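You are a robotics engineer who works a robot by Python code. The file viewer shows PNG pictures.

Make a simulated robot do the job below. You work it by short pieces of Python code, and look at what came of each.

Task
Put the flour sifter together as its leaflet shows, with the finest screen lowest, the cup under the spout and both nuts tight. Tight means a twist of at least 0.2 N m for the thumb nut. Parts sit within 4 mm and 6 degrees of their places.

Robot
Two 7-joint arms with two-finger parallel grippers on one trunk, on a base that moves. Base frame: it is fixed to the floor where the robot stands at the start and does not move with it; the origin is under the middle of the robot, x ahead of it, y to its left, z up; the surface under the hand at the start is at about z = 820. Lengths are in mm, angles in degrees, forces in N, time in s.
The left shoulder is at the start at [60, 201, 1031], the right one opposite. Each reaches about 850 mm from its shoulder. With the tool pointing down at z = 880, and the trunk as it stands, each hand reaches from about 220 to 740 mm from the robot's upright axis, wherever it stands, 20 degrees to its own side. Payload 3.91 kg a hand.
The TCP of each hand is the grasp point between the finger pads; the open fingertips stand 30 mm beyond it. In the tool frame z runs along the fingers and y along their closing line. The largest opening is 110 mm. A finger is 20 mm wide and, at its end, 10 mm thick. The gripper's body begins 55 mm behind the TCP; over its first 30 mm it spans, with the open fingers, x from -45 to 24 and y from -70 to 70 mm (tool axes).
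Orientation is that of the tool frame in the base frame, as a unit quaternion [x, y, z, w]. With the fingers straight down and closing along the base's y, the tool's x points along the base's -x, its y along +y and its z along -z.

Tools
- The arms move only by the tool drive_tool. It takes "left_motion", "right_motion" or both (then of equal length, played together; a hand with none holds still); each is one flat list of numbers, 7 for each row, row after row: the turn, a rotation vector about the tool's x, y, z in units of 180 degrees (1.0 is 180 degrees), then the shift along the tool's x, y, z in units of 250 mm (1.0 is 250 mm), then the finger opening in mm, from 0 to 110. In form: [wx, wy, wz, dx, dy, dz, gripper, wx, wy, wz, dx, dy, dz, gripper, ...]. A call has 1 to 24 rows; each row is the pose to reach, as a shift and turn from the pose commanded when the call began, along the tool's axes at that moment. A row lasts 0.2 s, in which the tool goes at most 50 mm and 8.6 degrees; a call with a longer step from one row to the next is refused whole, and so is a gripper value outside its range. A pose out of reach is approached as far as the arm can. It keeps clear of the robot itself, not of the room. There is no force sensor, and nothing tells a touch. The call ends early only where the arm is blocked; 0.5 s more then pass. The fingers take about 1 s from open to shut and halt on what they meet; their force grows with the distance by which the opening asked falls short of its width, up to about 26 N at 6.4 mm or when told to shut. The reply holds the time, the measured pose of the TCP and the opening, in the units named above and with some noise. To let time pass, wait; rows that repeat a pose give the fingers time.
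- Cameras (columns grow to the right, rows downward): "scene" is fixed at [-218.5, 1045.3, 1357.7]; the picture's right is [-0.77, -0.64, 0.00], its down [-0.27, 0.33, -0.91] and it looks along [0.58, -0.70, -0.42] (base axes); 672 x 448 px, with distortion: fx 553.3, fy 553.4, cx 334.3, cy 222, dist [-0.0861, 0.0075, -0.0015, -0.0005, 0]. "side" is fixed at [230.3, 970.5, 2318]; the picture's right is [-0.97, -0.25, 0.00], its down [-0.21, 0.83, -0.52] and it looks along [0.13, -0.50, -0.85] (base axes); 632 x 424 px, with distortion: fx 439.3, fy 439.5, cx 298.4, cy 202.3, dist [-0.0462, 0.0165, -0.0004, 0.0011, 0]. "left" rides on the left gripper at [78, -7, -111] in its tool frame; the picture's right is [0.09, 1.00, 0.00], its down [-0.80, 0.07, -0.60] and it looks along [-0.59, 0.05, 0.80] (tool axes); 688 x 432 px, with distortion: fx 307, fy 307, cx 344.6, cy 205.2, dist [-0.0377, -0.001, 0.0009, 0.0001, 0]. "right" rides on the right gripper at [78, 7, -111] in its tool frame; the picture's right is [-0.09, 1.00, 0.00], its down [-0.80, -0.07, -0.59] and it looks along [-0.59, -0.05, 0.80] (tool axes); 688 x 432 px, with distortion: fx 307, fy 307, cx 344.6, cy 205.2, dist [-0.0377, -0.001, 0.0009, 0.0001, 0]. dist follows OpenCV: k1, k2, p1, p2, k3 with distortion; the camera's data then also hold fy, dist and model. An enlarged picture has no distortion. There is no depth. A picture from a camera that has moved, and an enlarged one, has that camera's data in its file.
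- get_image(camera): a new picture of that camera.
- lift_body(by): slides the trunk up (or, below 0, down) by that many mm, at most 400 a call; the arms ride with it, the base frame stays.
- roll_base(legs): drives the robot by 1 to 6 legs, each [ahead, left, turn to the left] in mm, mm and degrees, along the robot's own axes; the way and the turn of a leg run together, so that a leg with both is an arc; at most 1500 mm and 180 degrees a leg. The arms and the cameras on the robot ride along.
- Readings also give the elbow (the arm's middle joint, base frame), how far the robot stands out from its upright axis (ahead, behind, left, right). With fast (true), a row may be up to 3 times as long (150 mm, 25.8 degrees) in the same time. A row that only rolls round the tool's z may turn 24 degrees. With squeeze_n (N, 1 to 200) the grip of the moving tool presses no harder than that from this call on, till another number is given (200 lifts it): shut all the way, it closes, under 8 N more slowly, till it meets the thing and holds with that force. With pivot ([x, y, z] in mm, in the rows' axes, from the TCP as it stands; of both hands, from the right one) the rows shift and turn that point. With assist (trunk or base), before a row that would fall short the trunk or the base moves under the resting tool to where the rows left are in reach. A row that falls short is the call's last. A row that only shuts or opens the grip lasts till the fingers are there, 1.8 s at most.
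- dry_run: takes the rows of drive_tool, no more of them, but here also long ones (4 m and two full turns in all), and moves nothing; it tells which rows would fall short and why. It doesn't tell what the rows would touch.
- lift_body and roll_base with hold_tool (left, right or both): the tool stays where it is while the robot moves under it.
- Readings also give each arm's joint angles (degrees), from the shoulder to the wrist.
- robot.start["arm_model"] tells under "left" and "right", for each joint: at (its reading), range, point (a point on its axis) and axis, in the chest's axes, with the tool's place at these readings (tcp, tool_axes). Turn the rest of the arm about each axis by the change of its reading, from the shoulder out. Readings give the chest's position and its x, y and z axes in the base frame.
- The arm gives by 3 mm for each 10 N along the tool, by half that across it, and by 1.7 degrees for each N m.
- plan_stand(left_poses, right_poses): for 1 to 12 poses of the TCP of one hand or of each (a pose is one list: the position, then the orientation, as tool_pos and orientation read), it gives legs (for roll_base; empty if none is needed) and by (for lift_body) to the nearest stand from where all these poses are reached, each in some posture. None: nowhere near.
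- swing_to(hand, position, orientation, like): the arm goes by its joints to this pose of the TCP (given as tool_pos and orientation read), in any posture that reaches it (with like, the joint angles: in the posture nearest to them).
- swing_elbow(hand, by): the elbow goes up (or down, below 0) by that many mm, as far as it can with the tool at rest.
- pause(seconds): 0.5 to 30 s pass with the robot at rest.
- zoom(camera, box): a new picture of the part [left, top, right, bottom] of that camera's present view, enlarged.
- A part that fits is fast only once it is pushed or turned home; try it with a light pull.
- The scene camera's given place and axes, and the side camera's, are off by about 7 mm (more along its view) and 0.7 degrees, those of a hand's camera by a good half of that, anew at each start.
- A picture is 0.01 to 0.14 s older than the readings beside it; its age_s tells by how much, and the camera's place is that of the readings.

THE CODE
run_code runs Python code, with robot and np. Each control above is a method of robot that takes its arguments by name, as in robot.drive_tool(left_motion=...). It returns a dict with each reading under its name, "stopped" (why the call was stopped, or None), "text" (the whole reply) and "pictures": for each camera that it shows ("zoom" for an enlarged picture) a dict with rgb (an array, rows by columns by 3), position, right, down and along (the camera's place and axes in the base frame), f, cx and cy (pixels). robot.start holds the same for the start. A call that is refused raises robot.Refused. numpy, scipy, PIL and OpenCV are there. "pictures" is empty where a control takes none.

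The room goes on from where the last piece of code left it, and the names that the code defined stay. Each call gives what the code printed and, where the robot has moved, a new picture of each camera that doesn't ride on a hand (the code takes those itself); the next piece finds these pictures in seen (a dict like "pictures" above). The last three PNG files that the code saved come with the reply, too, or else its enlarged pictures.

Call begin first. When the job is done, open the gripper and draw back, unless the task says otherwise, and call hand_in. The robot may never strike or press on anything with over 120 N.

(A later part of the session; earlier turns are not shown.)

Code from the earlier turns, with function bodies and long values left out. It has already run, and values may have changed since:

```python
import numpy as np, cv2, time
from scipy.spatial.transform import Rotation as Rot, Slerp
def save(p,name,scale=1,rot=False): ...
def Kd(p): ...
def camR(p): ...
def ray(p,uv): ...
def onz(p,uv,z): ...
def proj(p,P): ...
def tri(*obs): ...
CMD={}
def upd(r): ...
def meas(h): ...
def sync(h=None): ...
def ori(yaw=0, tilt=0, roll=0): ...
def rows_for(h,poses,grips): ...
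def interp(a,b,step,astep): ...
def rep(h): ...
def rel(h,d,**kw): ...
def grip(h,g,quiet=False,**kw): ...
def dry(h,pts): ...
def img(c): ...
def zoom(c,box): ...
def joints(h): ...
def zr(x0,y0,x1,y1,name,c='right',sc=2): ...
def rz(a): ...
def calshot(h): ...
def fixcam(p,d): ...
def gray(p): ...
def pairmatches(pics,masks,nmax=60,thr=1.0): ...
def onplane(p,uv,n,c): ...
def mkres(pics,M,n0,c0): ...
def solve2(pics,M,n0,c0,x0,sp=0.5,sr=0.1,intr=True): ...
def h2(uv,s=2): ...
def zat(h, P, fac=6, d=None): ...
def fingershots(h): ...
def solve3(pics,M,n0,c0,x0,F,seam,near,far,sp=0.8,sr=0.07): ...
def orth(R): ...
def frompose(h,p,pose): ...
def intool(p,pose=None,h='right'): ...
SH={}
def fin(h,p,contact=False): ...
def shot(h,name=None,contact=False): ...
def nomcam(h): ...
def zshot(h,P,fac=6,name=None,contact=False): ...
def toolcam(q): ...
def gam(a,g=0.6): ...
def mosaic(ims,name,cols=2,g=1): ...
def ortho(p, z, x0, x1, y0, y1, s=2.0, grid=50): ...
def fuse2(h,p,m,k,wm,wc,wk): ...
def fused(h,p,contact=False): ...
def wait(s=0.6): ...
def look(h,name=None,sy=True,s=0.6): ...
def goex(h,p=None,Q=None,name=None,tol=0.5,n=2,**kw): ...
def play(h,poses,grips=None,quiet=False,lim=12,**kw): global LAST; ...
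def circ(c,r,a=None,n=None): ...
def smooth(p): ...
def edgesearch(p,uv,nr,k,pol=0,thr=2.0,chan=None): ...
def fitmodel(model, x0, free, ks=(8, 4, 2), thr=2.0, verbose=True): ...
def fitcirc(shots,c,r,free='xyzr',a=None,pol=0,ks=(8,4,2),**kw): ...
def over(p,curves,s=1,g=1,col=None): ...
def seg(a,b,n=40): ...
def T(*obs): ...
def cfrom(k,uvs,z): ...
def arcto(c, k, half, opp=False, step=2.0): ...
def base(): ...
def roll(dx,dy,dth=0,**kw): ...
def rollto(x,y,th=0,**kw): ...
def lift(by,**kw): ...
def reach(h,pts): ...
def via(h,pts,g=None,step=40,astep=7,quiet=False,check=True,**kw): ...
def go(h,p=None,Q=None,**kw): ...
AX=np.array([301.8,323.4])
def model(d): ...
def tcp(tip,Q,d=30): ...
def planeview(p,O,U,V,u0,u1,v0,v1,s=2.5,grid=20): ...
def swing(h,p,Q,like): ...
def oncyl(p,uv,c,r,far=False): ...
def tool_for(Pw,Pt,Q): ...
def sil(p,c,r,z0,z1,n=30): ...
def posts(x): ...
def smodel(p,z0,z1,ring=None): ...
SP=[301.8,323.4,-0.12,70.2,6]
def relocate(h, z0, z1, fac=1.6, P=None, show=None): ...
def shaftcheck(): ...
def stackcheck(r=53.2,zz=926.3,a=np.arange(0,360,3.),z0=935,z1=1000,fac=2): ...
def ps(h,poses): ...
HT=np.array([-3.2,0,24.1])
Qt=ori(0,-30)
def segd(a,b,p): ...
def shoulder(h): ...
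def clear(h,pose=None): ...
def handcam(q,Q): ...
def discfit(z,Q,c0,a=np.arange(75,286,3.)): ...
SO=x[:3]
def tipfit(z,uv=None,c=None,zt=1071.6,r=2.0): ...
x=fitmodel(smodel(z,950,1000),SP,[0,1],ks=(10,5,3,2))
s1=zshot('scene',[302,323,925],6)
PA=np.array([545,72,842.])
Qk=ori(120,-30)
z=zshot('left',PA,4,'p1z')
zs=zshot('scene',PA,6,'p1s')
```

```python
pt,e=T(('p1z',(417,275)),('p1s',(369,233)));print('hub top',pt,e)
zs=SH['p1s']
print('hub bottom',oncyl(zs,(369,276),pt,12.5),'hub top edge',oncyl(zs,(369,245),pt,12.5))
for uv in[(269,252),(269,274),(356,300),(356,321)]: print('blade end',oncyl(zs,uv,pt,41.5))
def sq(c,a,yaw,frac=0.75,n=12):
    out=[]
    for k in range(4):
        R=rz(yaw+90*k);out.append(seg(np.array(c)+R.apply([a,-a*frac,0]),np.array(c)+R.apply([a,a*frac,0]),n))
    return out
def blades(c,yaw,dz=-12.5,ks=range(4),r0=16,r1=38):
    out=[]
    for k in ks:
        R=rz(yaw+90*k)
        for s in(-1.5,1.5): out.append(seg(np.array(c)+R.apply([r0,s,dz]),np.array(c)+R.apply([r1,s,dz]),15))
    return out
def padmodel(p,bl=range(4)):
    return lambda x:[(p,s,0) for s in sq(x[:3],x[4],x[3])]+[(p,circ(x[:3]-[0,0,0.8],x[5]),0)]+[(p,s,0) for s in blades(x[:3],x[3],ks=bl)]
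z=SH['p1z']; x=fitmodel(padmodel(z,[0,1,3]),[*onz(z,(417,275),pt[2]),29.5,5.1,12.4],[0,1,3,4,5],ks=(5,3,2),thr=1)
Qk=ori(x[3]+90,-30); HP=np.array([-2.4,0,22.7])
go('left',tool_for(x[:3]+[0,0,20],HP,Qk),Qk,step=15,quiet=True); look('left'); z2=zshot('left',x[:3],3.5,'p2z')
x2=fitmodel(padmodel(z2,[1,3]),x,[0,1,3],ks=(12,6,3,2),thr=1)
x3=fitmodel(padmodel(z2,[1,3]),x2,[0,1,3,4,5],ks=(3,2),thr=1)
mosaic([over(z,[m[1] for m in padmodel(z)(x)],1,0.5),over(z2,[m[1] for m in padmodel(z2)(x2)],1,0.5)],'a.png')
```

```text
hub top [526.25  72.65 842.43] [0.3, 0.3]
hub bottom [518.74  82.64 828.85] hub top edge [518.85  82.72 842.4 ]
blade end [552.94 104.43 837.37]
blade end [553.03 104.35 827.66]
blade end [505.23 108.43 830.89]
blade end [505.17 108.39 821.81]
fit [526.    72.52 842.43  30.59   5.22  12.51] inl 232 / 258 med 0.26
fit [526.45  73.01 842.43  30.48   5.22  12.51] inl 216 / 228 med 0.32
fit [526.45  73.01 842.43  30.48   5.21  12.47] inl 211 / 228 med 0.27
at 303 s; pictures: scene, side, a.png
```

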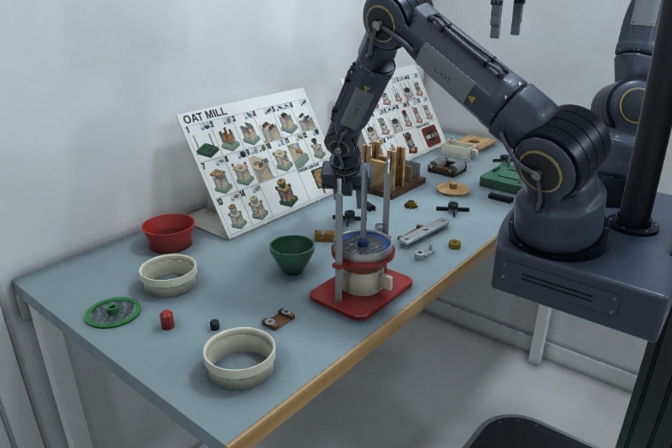

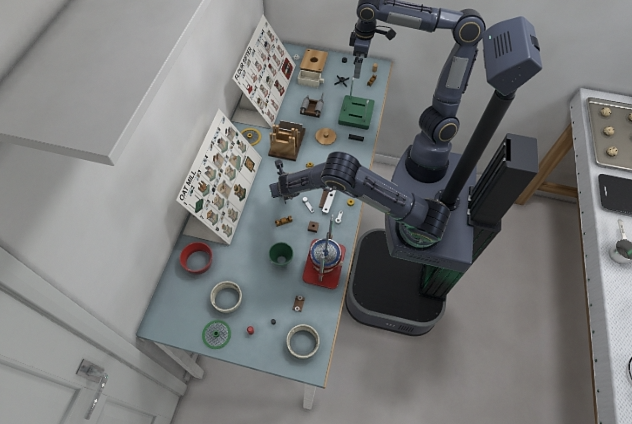

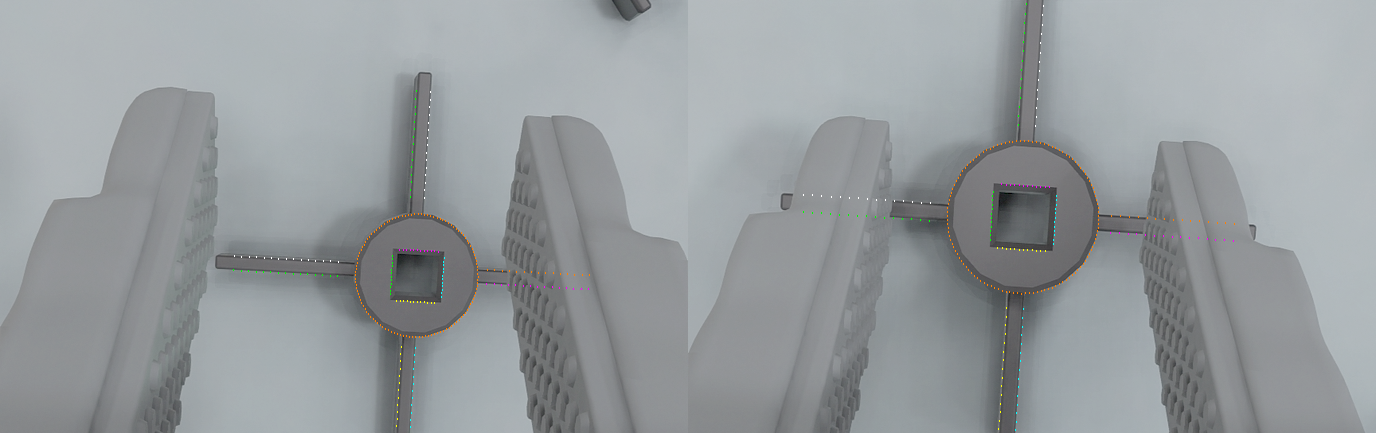

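```python
Qk=ori(x2[3]+90,-30)
go('left',tool_for(x2[:3],HP,Qk),Qk,step=5,quiet=True); wait()
grip('left',0); wait()
rel('left',[0,0,25],step=6); look('left')
def padinhand():
    t,Q=CMD['left']; z=zshot('left',t+Q.apply(HP),3.5); hc=handcam(z,Qt)
    x=fitmodel(padmodel(hc,[2]),[*Qt.apply(HP),0,5.22,12.5],[0,1,3],ks=(14,8,4,2),thr=1)
    return x,hc
xp,hc=padinhand(); PO=xp[:3]
mosaic([over(hc,[m[1] for m in padmodel(hc)(xp)],1,0.5),gam(zshot('scene',CMD['left'][0]+[0,0,-20],6)['rgb'],0.6)],'a.png')
```

```text
left pos [521.6  79.8 863.1] err [-0.14 -1.2  -0.18] rot err [-0.19 -0.01  0.41] w 23.7 t 305.7
left pos [521.3  81.1 890.2] err [-0.44  0.1   1.92] rot err [-0.19 -0.01  0.41] w 23.7 t 307.8
fit [ -9.07  -0.11 -20.86  -0.4    5.22  12.5 ] inl 145 / 198 med 0.40
at 308 s; pictures: scene, side, a.png
```

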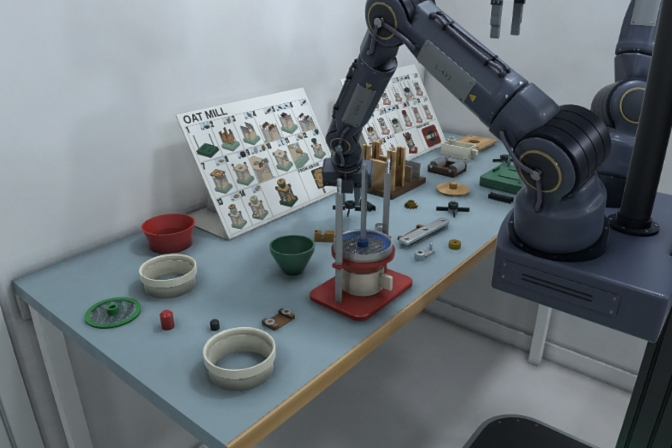

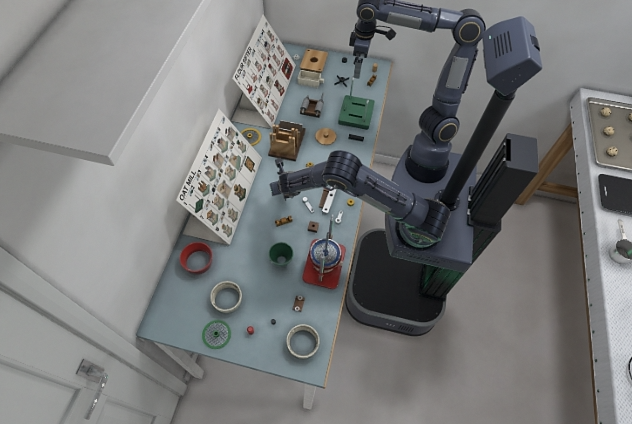

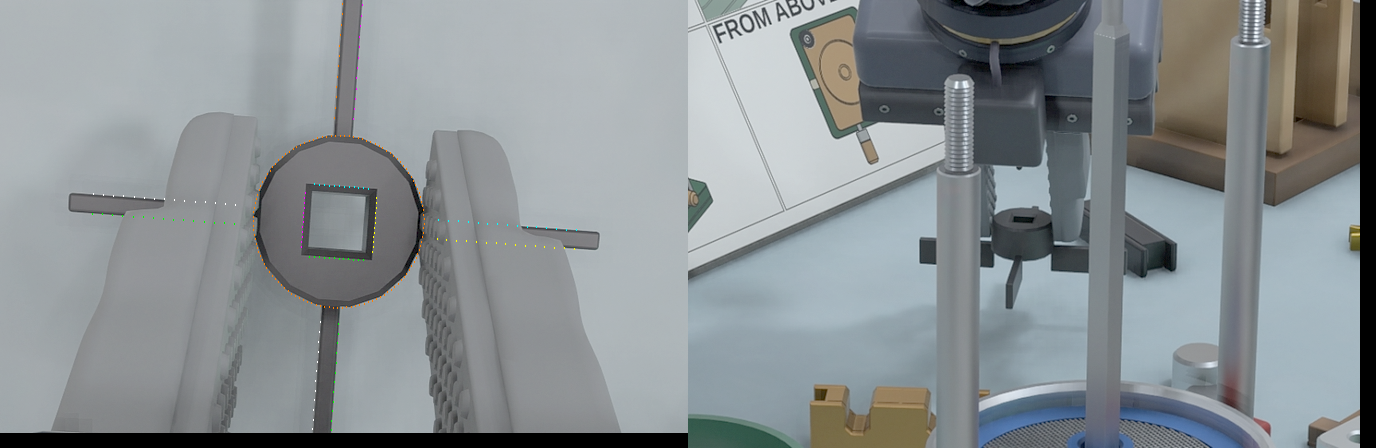

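```python
via('left',[(CMD['left'][0]+[0,0,120],None),([450,200,1150],ori(50,-25)),(np.array([*AX,1120])-PO+[50,0,10],Qt),(np.array([301+26,323.5+11,1112])-PO,Qt)],step=30,quiet=True)
def shaftmodel(p):
    return lambda x:[(p,circ([x[0],x[1],1071.6],2.0),0)]+[(p,s,0) for s in sq([x[0],x[1],1055.6],x[3],x[2],0.9)]
look('left'); z=zshot('left',[301,323.5,1065],6,'p3z')
save(ortho(z,1063,285,320,305,342,16,5),'a.png'); save(gam(z['rgb'],0.7),'b.png')
```

```text
at 315 s; pictures: scene, side, a.png, b.png
```

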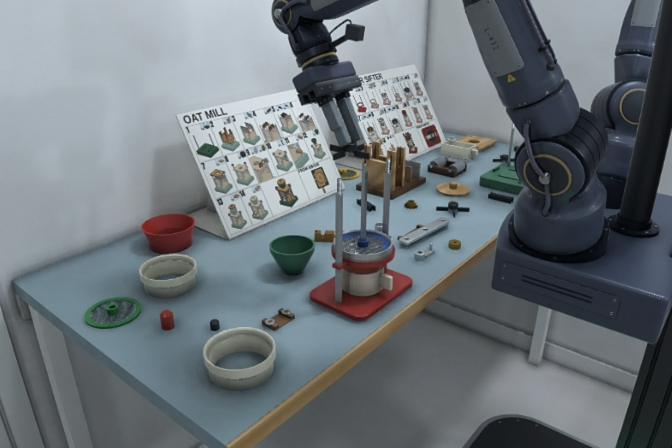

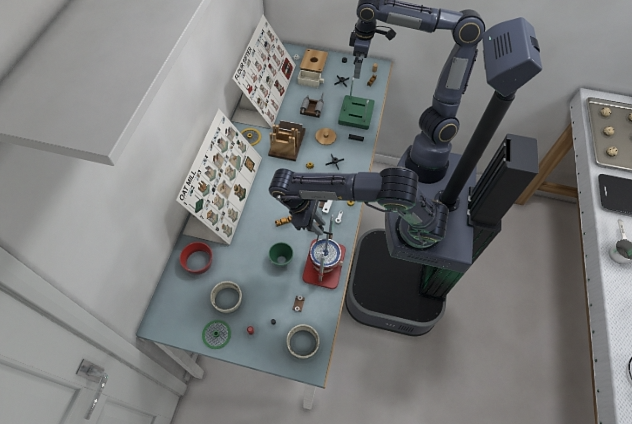

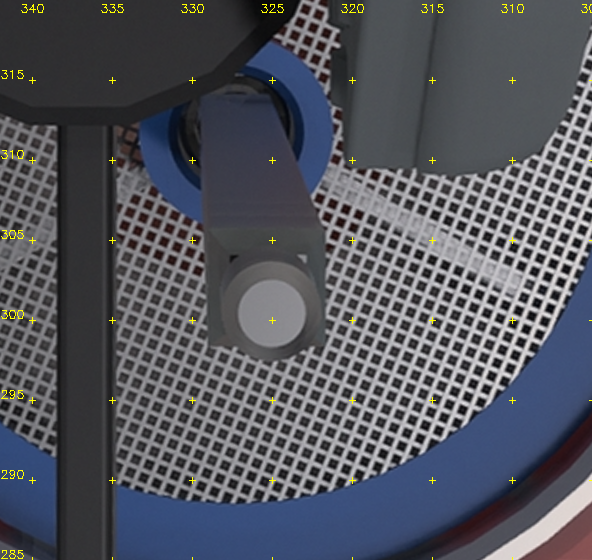

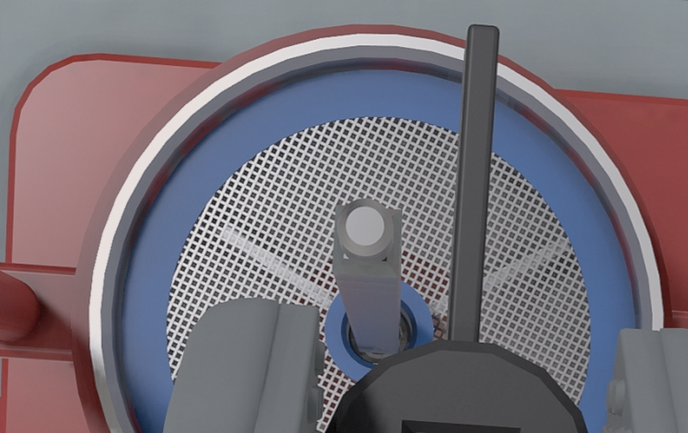

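```python
tp=tipfit(z,(365,225))
x=fitmodel(shaftmodel(z),[tp[0],tp[1],0,3.8],[2,3],ks=(4,2),thr=1)
def hubnow(off): t,Q=CMD['left']; return t+Q.apply(Qt.inv().apply(off))
def centre(off,zz,tp,Q,n=2,tol=0.7):
    for i in range(n+1):
        go('left',np.r_[tp[:2],zz]-(Q*Qt.inv()).apply(off),Q,step=8,quiet=True); look('left')
        z=zshot('left',hubnow(off),6); tp=tipfit(z,c=tp); d=(tp-hubnow(off))[:2]; print('tip-hub',d,'hub z',hubnow(off)[2])
        if np.linalg.norm(d)<tol: break
    return tp,d,z
Qn=ori(np.clip(x[2],-2,2)+0.4,-30)
go('left',np.r_[tp[:2],1105]-PO,Qn,quiet=True); look('left'); z=zshot('left',hubnow(PO),6); tp=tipfit(z,c=tp)
tp,d,z=centre(PO,1090,tp,Qn)
a=over(z,[circ(tp,2)],1,0.6)
if np.linalg.norm(d)<1.0:
    rel('left',[d[0]*.5,d[1]*.5,-14],step=3,quiet=True); look('left'); z=zshot('left',hubnow(PO),6); tp=tipfit(z,c=tp); print(tp-hubnow(PO))
mosaic([a,over(z,[circ(tp,2)],1,0.6),zshot('scene',[302,323,1070],6)],'a.png')
```

```text
fit [ 301.51  325.25 1071.6     2.  ] inl 120 / 120 med 0.13
fit [301.51 325.25   3.29   3.92] inl 138 / 168 med 0.15
fit [ 302.11  325.68 1071.6     2.  ] inl 120 / 120 med 0.06
fit [ 301.23  325.58 1071.6     2.  ] inl 120 / 120 med 0.26
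tip-hub [-0.85  0.05] hub z 1089.8972873946434
fit [ 301.48  325.19 1071.6     2.  ] inl 120 / 120 med 0.15
tip-hub [-0.26 -0.16] hub z 1090.317439316197
fit [ 301.15  324.9  1071.6     2.  ] inl 120 / 120 med 0.21
[-0.16  0.22 -5.55]
at 321 s; pictures: scene, side, a.png
```

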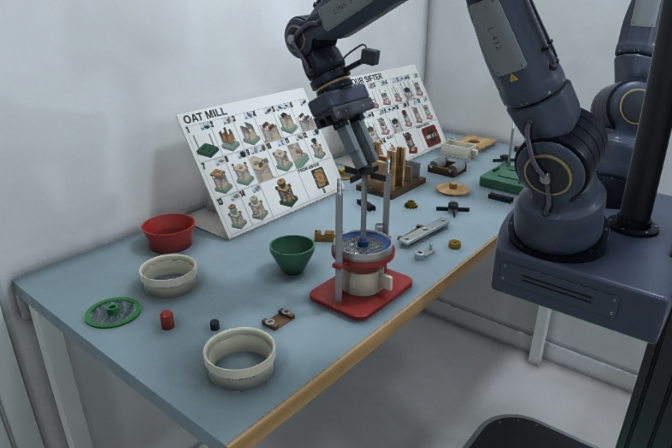

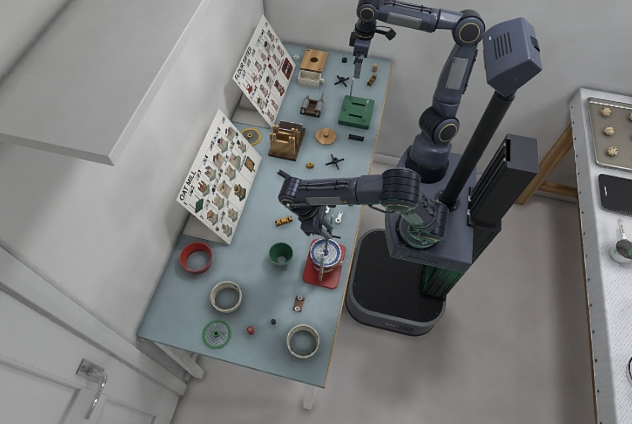

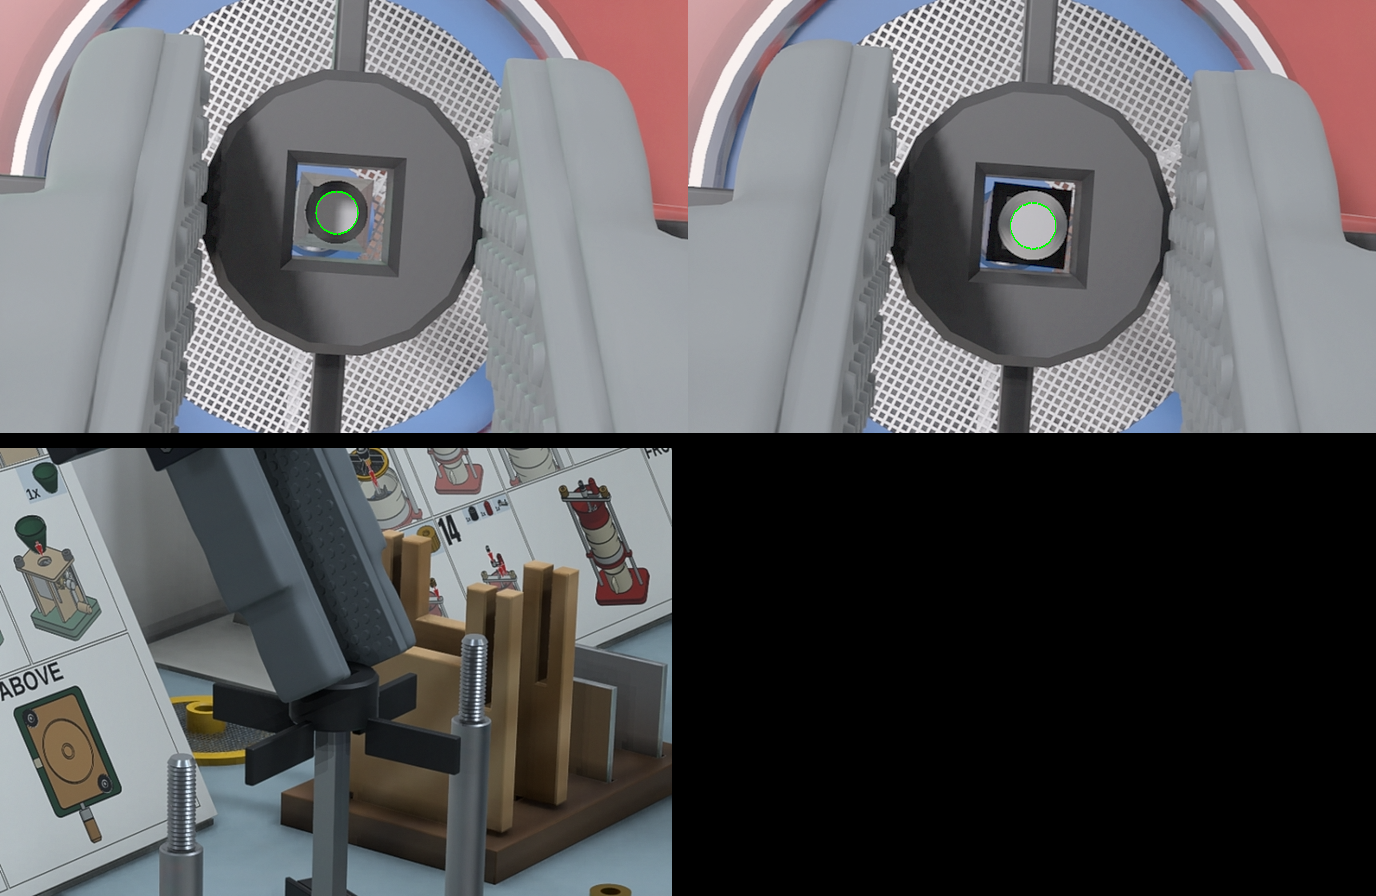

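```python
Qn=ori(0.5,-30)
go('left',CMD['left'][0]+[0,0,-25],Qn,step=3,quiet=True); look('left'); print(hubnow(PO)); xp2,hc=padinhand()
def slide(off,zz,Q,step=8):
    go('left',np.array([301.2,323.7,zz])-(Q*Qt.inv()).apply(off),Q,step=step,quiet=True); look('left'); print('hub',hubnow(off))
if np.linalg.norm(xp2[:2]-PO[:2])<0.8:
    slide(PO,1000,Qn); slide(PO,958,Qn)
    z=zshot('left',hubnow(PO),1.5); x=fitmodel(smodel(z,950,1000),SP,[0,1],ks=(10,5,3,2)); print('hub-stand',hubnow(PO)[:2]-x[:2])
mosaic([zshot('left',hubnow(PO),2),zshot('scene',[302,323,940],6)],'a.png',g=0.7)
```

```text
[ 301.94  325.92 1051.54]
fit [ -9.14  -0.72 -20.86  -1.11   5.22  12.5 ] inl 99 / 198 med 0.72
hub [ 302.22  322.41 1000.98]
hub [300.65 324.38 958.78]
fit [301.49 323.66  -0.12  70.2    6.  ] inl 120 / 120 med 0.11
hub-stand [-0.83  0.72]
at 328 s; pictures: scene, side, a.png
```

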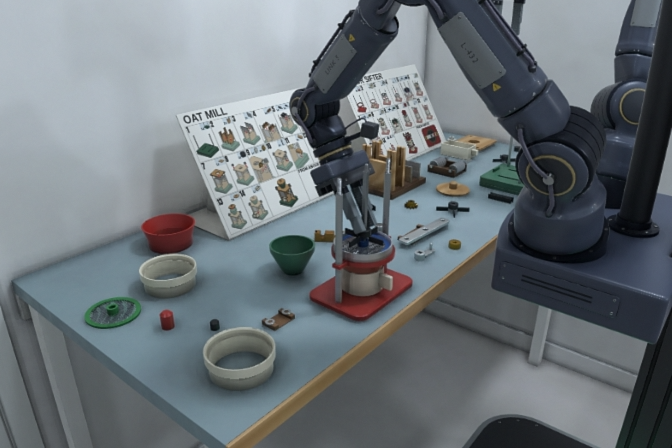

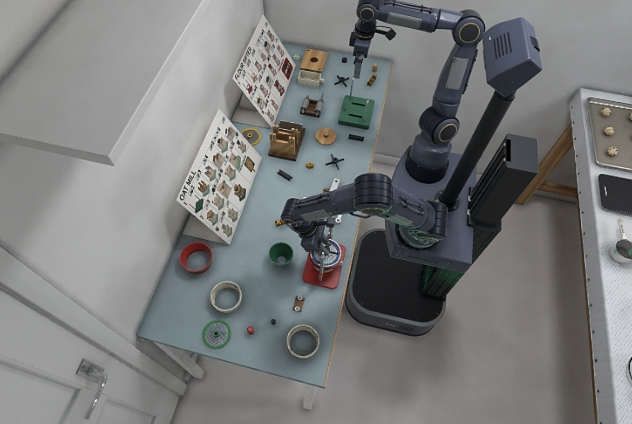

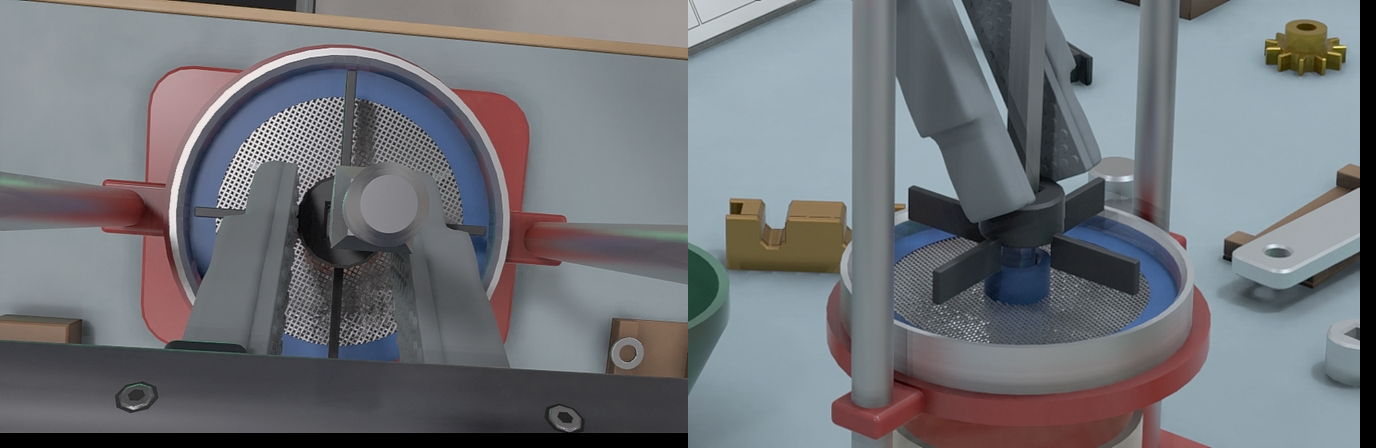

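```python
rel('left',[0.3,-0.5,-14.3],step=3,quiet=True); wait(); rep('left')
s1=zshot('scene',[302,323,930],6)
grip('left',38); wait()
rel('left',[6,0,25],step=8,quiet=True); rel('left',[25,0,50],step=15,quiet=True)
look('left'); z=zshot('left',[302,323,925],2.5)
mosaic([s1,zshot('scene',[302,323,930],6),z],'a.png',g=0.7)
```

```text
left pos [310.2 325.1 970.1] err [0.2  1.   4.75] rot err [ 0.43  0.56 -0.17] w 23.7 t 330.1
left pos [310.8 323.7 963.6] err [ 0.8  -0.4  -1.75] rot err [-0.01  0.44 -0.06] w 37.9 t 330.9
at 335 s; pictures: scene, side, a.png
```

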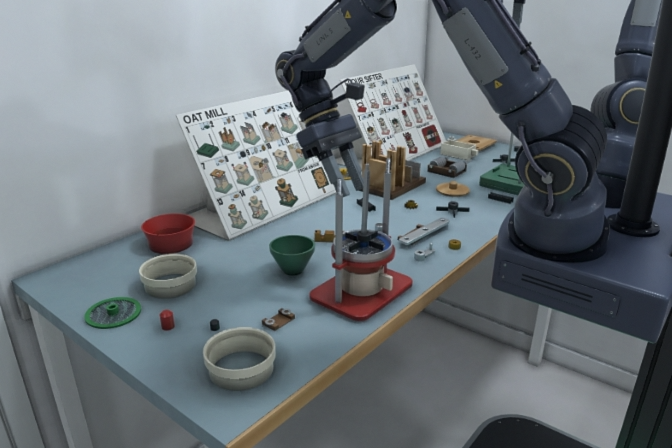

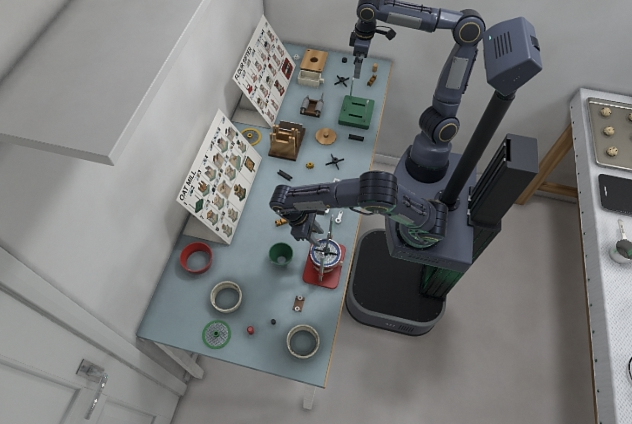

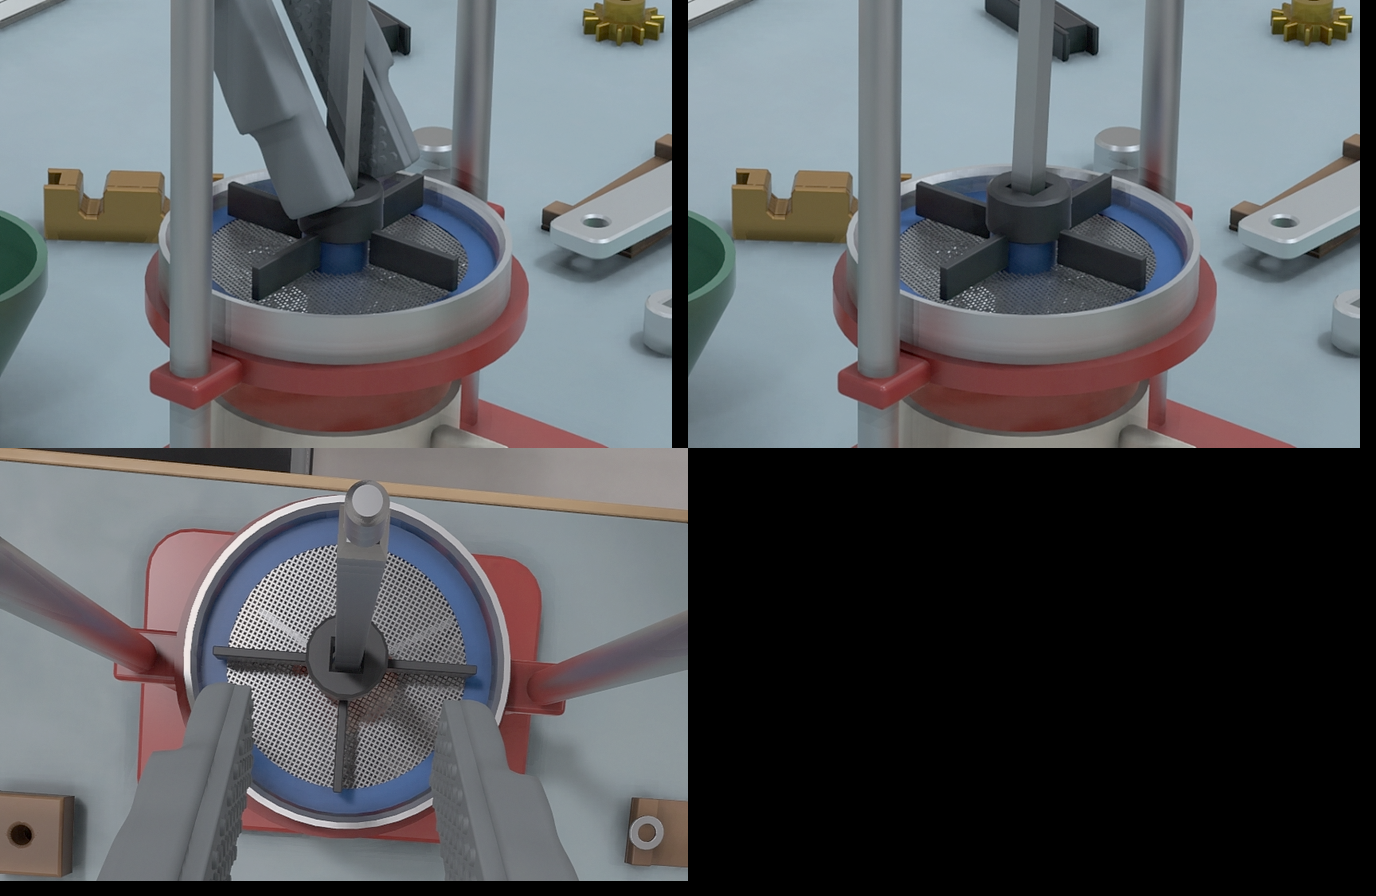

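```python
zs=zshot('scene',[302,323,930],6,'p5s'); SH['p5']=z
print('paddle hub top',T(('p5s',(340,188)),('p5',(346,657-448))))
c=np.array([301,323.3,0])
cv=[circ([301,323.3,926.2],53.2),circ([301,323.3,920],40),circ([301,323.3,920],10,np.arange(50,210,8.)),circ([301,323.3,943.5],12.5),circ([301,323.3,930],12.5,np.arange(50,210,8.))]
save(over(zs,cv,2,0.6),'a.png')
x=fitcirc([z],[301,323.3,920],39.9,'xyz',ks=(6,3,2),pol=(-1,0,1))
x=fitcirc([z],[301,323.3,926],53.2,'xyz',ks=(6,3,2),pol=-1)
```

```text
paddle hub top (array([300.82, 324.04, 942.56]), [0.1, 0.1])
fit [301.45 325.18 919.94  39.9 ] inl 91 / 120 med 0.10
fit [301.34 325.37 925.67  53.2 ] inl 93 / 120 med 0.11
at 335 s; pictures: a.png
```

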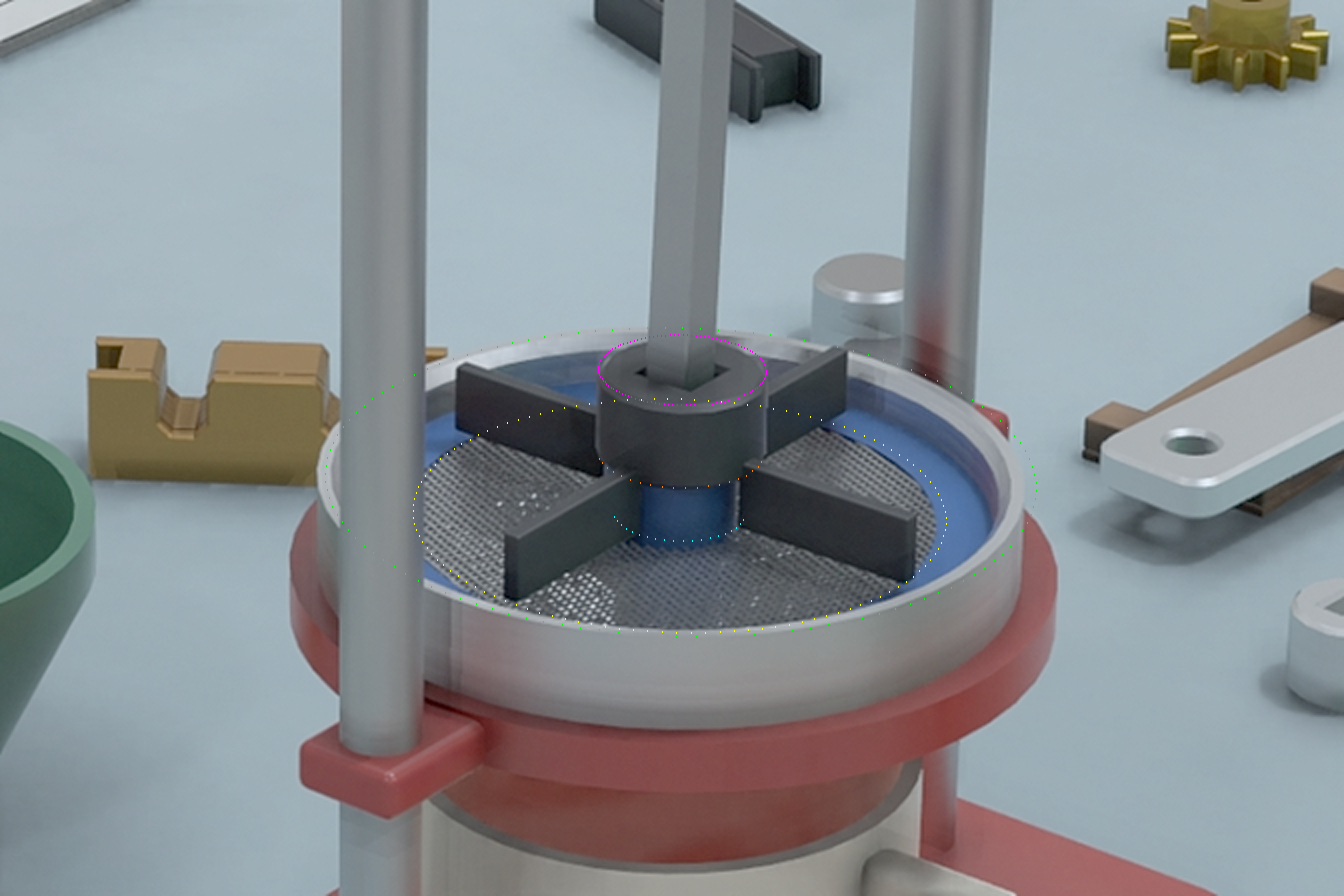

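```python
RA=np.array([308.2,621,860.2]); HR=np.array([-2.3,0,24.6]); Qk=ori(0,-30)
via('left',[([390,323,1130],Qt),([390,520,1120],Qt),(tool_for(RA+[0,-30,110],HR,Qk),Qk)],g=18,quiet=True)
look('left'); clear('left'); z=zshot('left',RA,2.5,'r1z'); zs=zshot('scene',RA-[0,0,15],4,'r1s')
a=fitcirc([z],RA,53.1,'xyz',a=np.r_[60:330:3.],ks=(8,4,2),pol=-1)
b=fitcirc([z],a[:3],50.5,'r',a=np.r_[60:330:3.],ks=(3,2),pol=1)
c=fitcirc([z],a[:3]-[0,0,10],45,'zr',a=np.r_[60:330:3.],ks=(3,2),pol=1)
cv=[circ(a[:3],53.1),circ(b[:3],b[3]),circ(c[:3],c[3])]
mosaic([over(z,cv,1,0.9),over(zs,cv,1,0.9)],'a.png'); clear('left',(tool_for(RA+[0,-51,0],HR,Qk),Qk))
```

```text
left arm clearance to posts 167 elbow [ 196.2  436.1 1327.2]
fit [307.86 620.45 860.22  53.1 ] inl 69 / 90 med 0.07
fit [307.86 620.45 860.22  51.07] inl 71 / 90 med 0.09
fit [307.86 620.45 853.56  44.62] inl 16 / 90 med 0.26
left arm clearance to posts 106 elbow [ 225.74  449.42 1276.02]
at 338 s; pictures: scene, side, a.png
```

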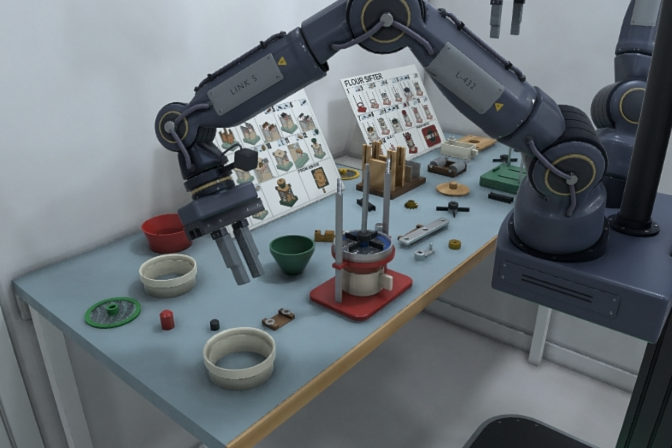

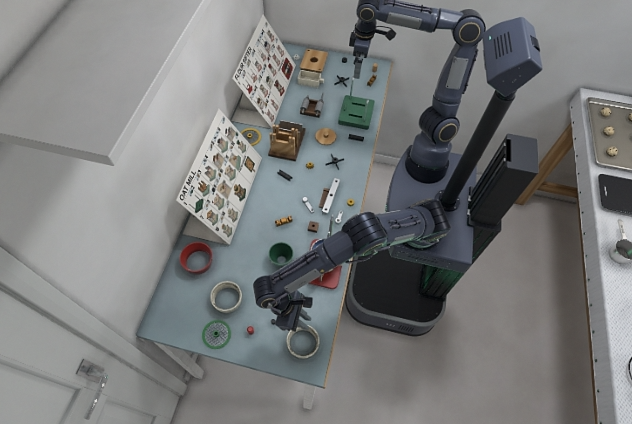

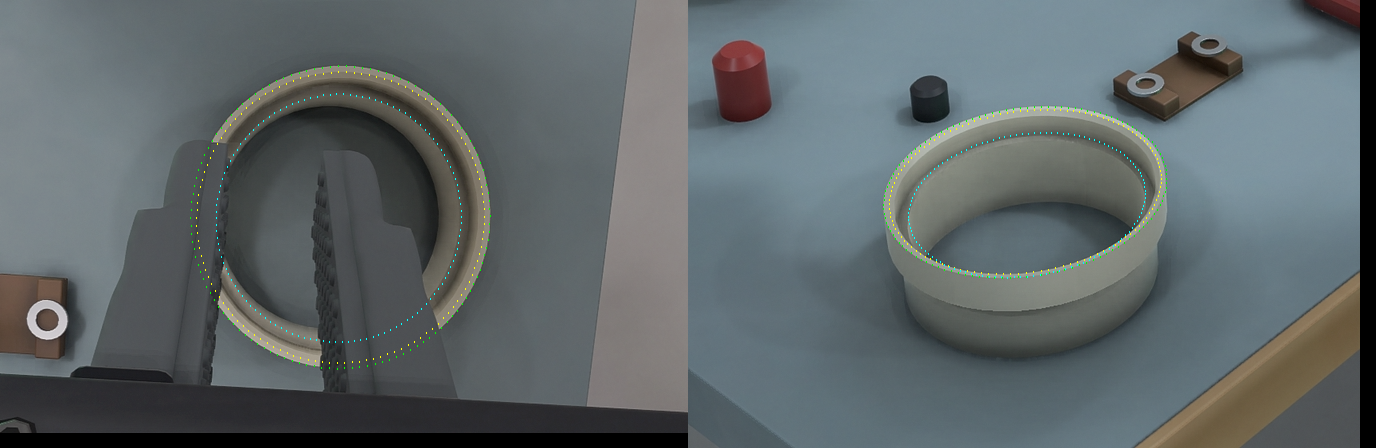

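```python
def ringfit(z,c0,a,tilt=False,ks=(10,5,2),r=53.1,r2=51.07):
    def m(x):
        n=np.array([x[3]/57.3,x[4]/57.3,1]);n/=np.linalg.norm(n)
        return [(z,circ(x[:3],r,a,n),-1),(z,circ(x[:3],r2,a,n),1)][:1 if not tilt else 2]
    x=fitmodel(m,np.r_[c0[:3],0,0] if len(c0)==3 else c0,[0,1,2],ks=ks,verbose=not tilt)
    if tilt: x=fitmodel(m,x,range(5),ks=(6,4,3,2))
    return x,m
go('left',tool_for(a[:3]+[0,-51.4,18],HR,Qk),Qk,step=15,quiet=True); look('left'); z=zshot('left',a[:3]+[0,-15,0],1.7)
x,m=ringfit(z,a[:3],np.r_[70:240:3.]); tg=tool_for(x[:3]+[0,-51.4,0],HR,Qk); print(tg-CMD['left'][0])
go('left',tg,Qk,step=4,quiet=True); look('left',sy=False); z=zshot('left',a[:3]+[0,-15,0],1.7)
x,m=ringfit(z,a[:3],np.r_[70:240:3.]); print('resid',tool_for(x[:3]+[0,-51.4,0],HR,Qk)-z['tool'][0])
mosaic([over(z,[k[1] for k in m(x)]),zshot('scene',RA+[0,-45,0],6)],'a.png',g=0.8)
```

```text
fit [307.58 620.83 860.41   0.     0.  ] inl 57 / 57 med 0.09
[ -0.08   0.44 -17.68]
fit [308.11 621.92 860.48   0.     0.  ] inl 57 / 57 med 0.08
resid [-0.62  1.18 -0.02]
at 343 s; pictures: scene, side, a.png
```

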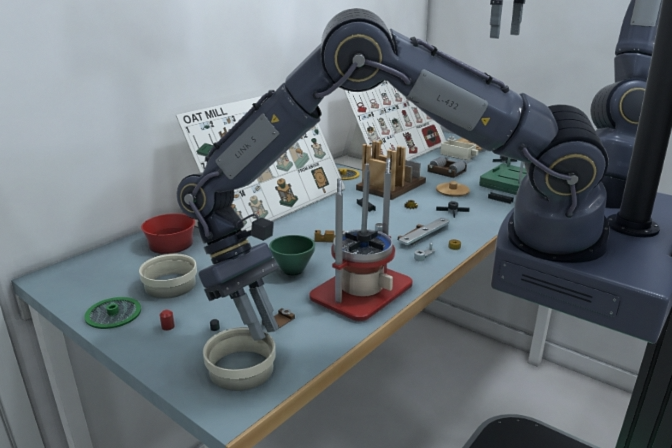

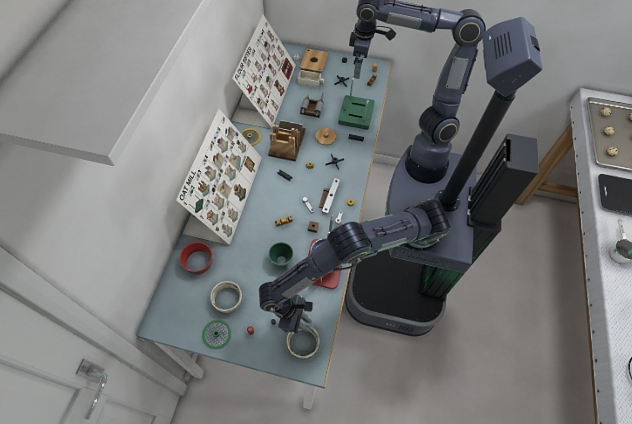

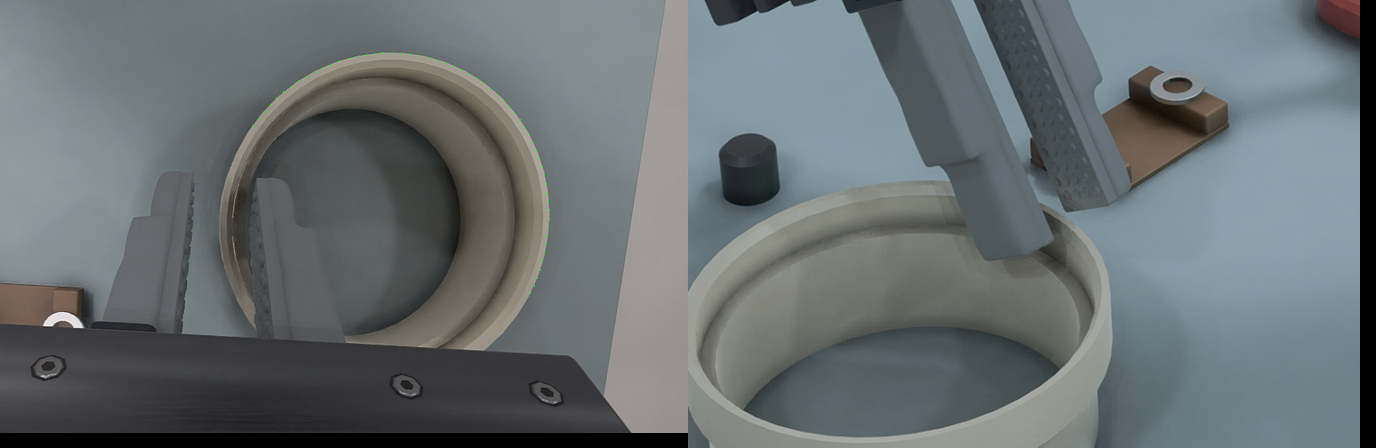

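```python
rel('left',[0,0.6,0],quiet=True); grip('left',0); wait()
rel('left',[0,0,20],step=4); look('left')
def ringinhand(c0=None):
    t,Q=CMD['left']; z=zshot('left',t+Q.apply(HR+[0,35,0]),1.7); hc=handcam(z,Qt)
    x,m=ringfit(hc,Qt.apply(HR)+[0,51.4,0] if c0 is None else c0,np.r_[55:245:2.5],tilt=True)
    return x,hc,m
xr,hc,m=ringinhand()
mosaic([over(hc,[k[1] for k in m(xr)]),zshot('scene',RA+[0,-10,0],4)],'a.png',g=0.8)
```

```text
left pos [318.4 570.2 882.4] err [ 0.51  0.17 -0.47] rot err [-0.28 -0.2  -0.16] w 2.5 t 344.0
left pos [318.1 570.7 901.4] err [ 0.21  0.67 -1.47] rot err [-0.39 -0.2  -0.13] w 2.4 t 346.1
fit [-12.95  50.68 -23.26   0.     0.  ] inl 151 / 152 med 0.13
at 347 s; pictures: scene, side, a.png
```

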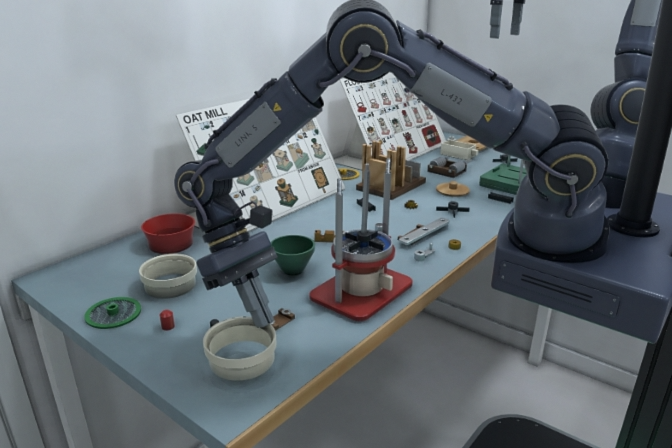

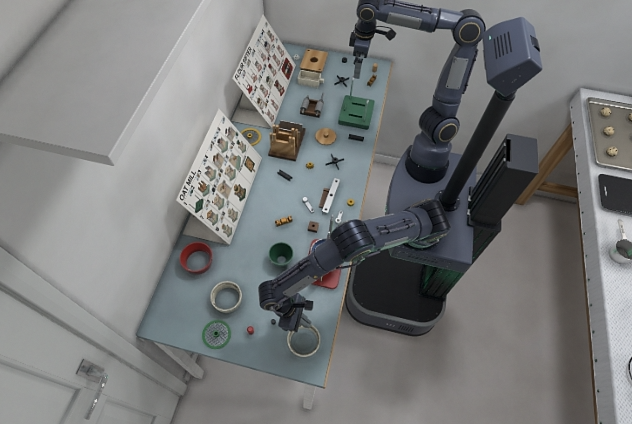

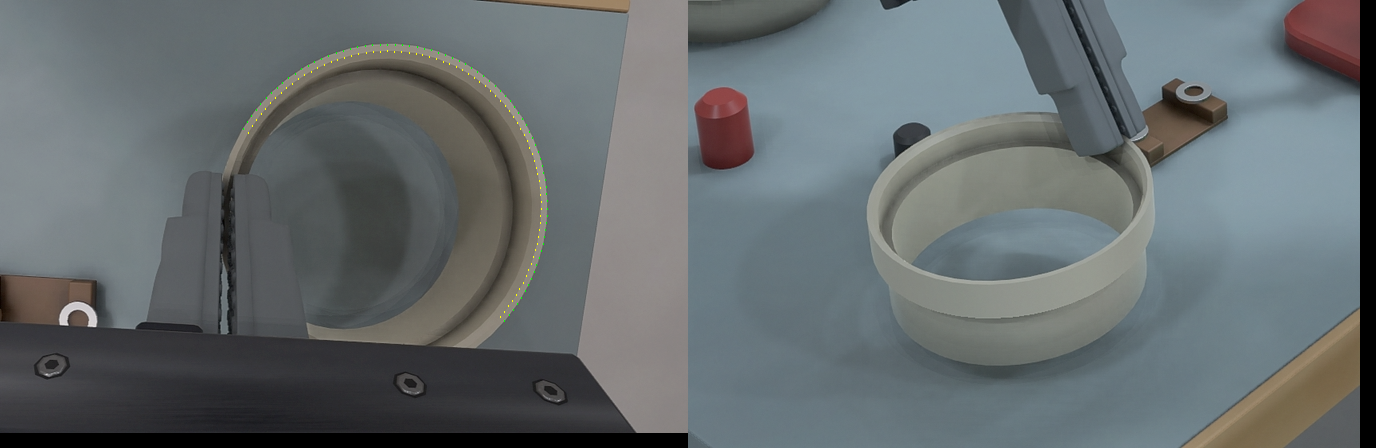

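```python
def circ(c,r,a=None,n=None):
    a=np.radians(np.arange(0,360,3.) if a is None else a)
    P=np.c_[r*np.cos(a),r*np.sin(a),0*a]
    if n is not None:
        n=np.array(n,float)/np.linalg.norm(n);e1=np.array([1.,0,0])-n*n[0];e1/=np.linalg.norm(e1);P=P@np.array([e1,np.cross(n,e1),n])
    return P+np.array(c,float)
def nrm(x): n=np.array([x[3]/57.3,x[4]/57.3,1]);return n/np.linalg.norm(n)
def ringinhand(c0=None):
    t,Q=CMD['left']; z=zshot('left',t+Q.apply(HR+[0,35,0]),1.7); hc=handcam(z,Qt)
    a=np.r_[55:245:2.5]
    def m(x):
        n=nrm(x);return [(hc,circ(x[:3],53.1,a,n),0),(hc,circ(x[:3]-40.2*n,45.0,np.r_[30:200:2.5],n),0)]
    x=fitmodel(m,np.r_[Qt.apply(HR)+[-2,50.7,-0.8],0.1,0.1] if c0 is None else c0,range(5),ks=(4,3,2))
    return x,hc,m
xr,hc,m=ringinhand(xr+[0,0,0,.1,.1])
save(over(hc,[k[1] for k in m(xr)],2,0.9),'a.png')
```

```text
fit [-12.5   50.63 -22.02   0.28   1.41] inl 144 / 144 med 0.19
at 347 s; pictures: a.png
```

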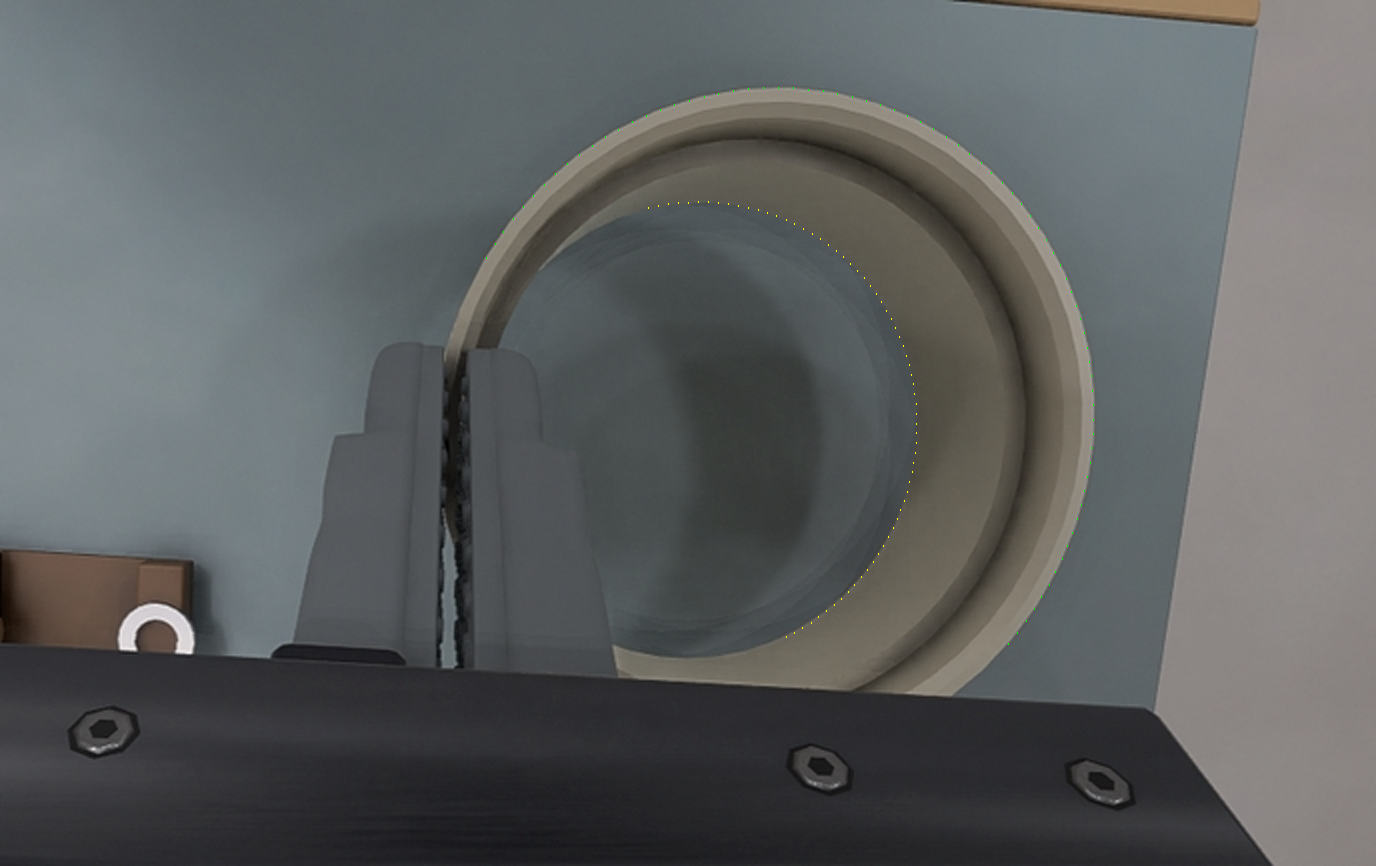

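```python
def level(n):
    ax=np.cross(n,[0,0,1]);return Rot.from_rotvec(ax/np.linalg.norm(ax)*np.arcsin(np.linalg.norm(ax)))
n=nrm(xr); RBt=Qt.inv().apply(xr[:3]-40.2*n); Qr=rz(45)*level(n)*Qt
def at(Pt): t,Q=CMD['left']; return t+Q.apply(Pt)
FA=np.array([301.4,324.8])
via('left',[(CMD['left'][0]+[0,0,100],None),(tool_for([310,520,1100],RBt,Qt),Qt),(tool_for([305,400,1105],RBt,Qr),Qr),(tool_for([*FA,1100],RBt,Qr),Qr)],step=25,quiet=True)
look('left'); print(at(RBt))
go('left',tool_for([*FA,1030],RBt,Qr),Qr,step=12,quiet=True); look('left'); print(at(RBt))
go('left',tool_for([*FA,965],RBt,Qr),Qr,step=12,quiet=True); look('left'); print(at(RBt))
xr2,hc,m=ringinhand(xr)
z=zshot('left',[*FA,926],2); zs=zshot('scene',[302,323,990],3)
mosaic([over(z,[circ([*FA,926],53.2),circ([*FA,920],39.9)]),zs],'a.png',g=0.8)
```

```text
[ 302.51  322.6  1099.61]
[ 300.44  324.37 1029.5 ]
[303.44 324.65 965.73]
fit [-12.55  50.67 -22.54   0.25   1.98] inl 129 / 144 med 0.13
at 357 s; pictures: scene, side, a.png
```

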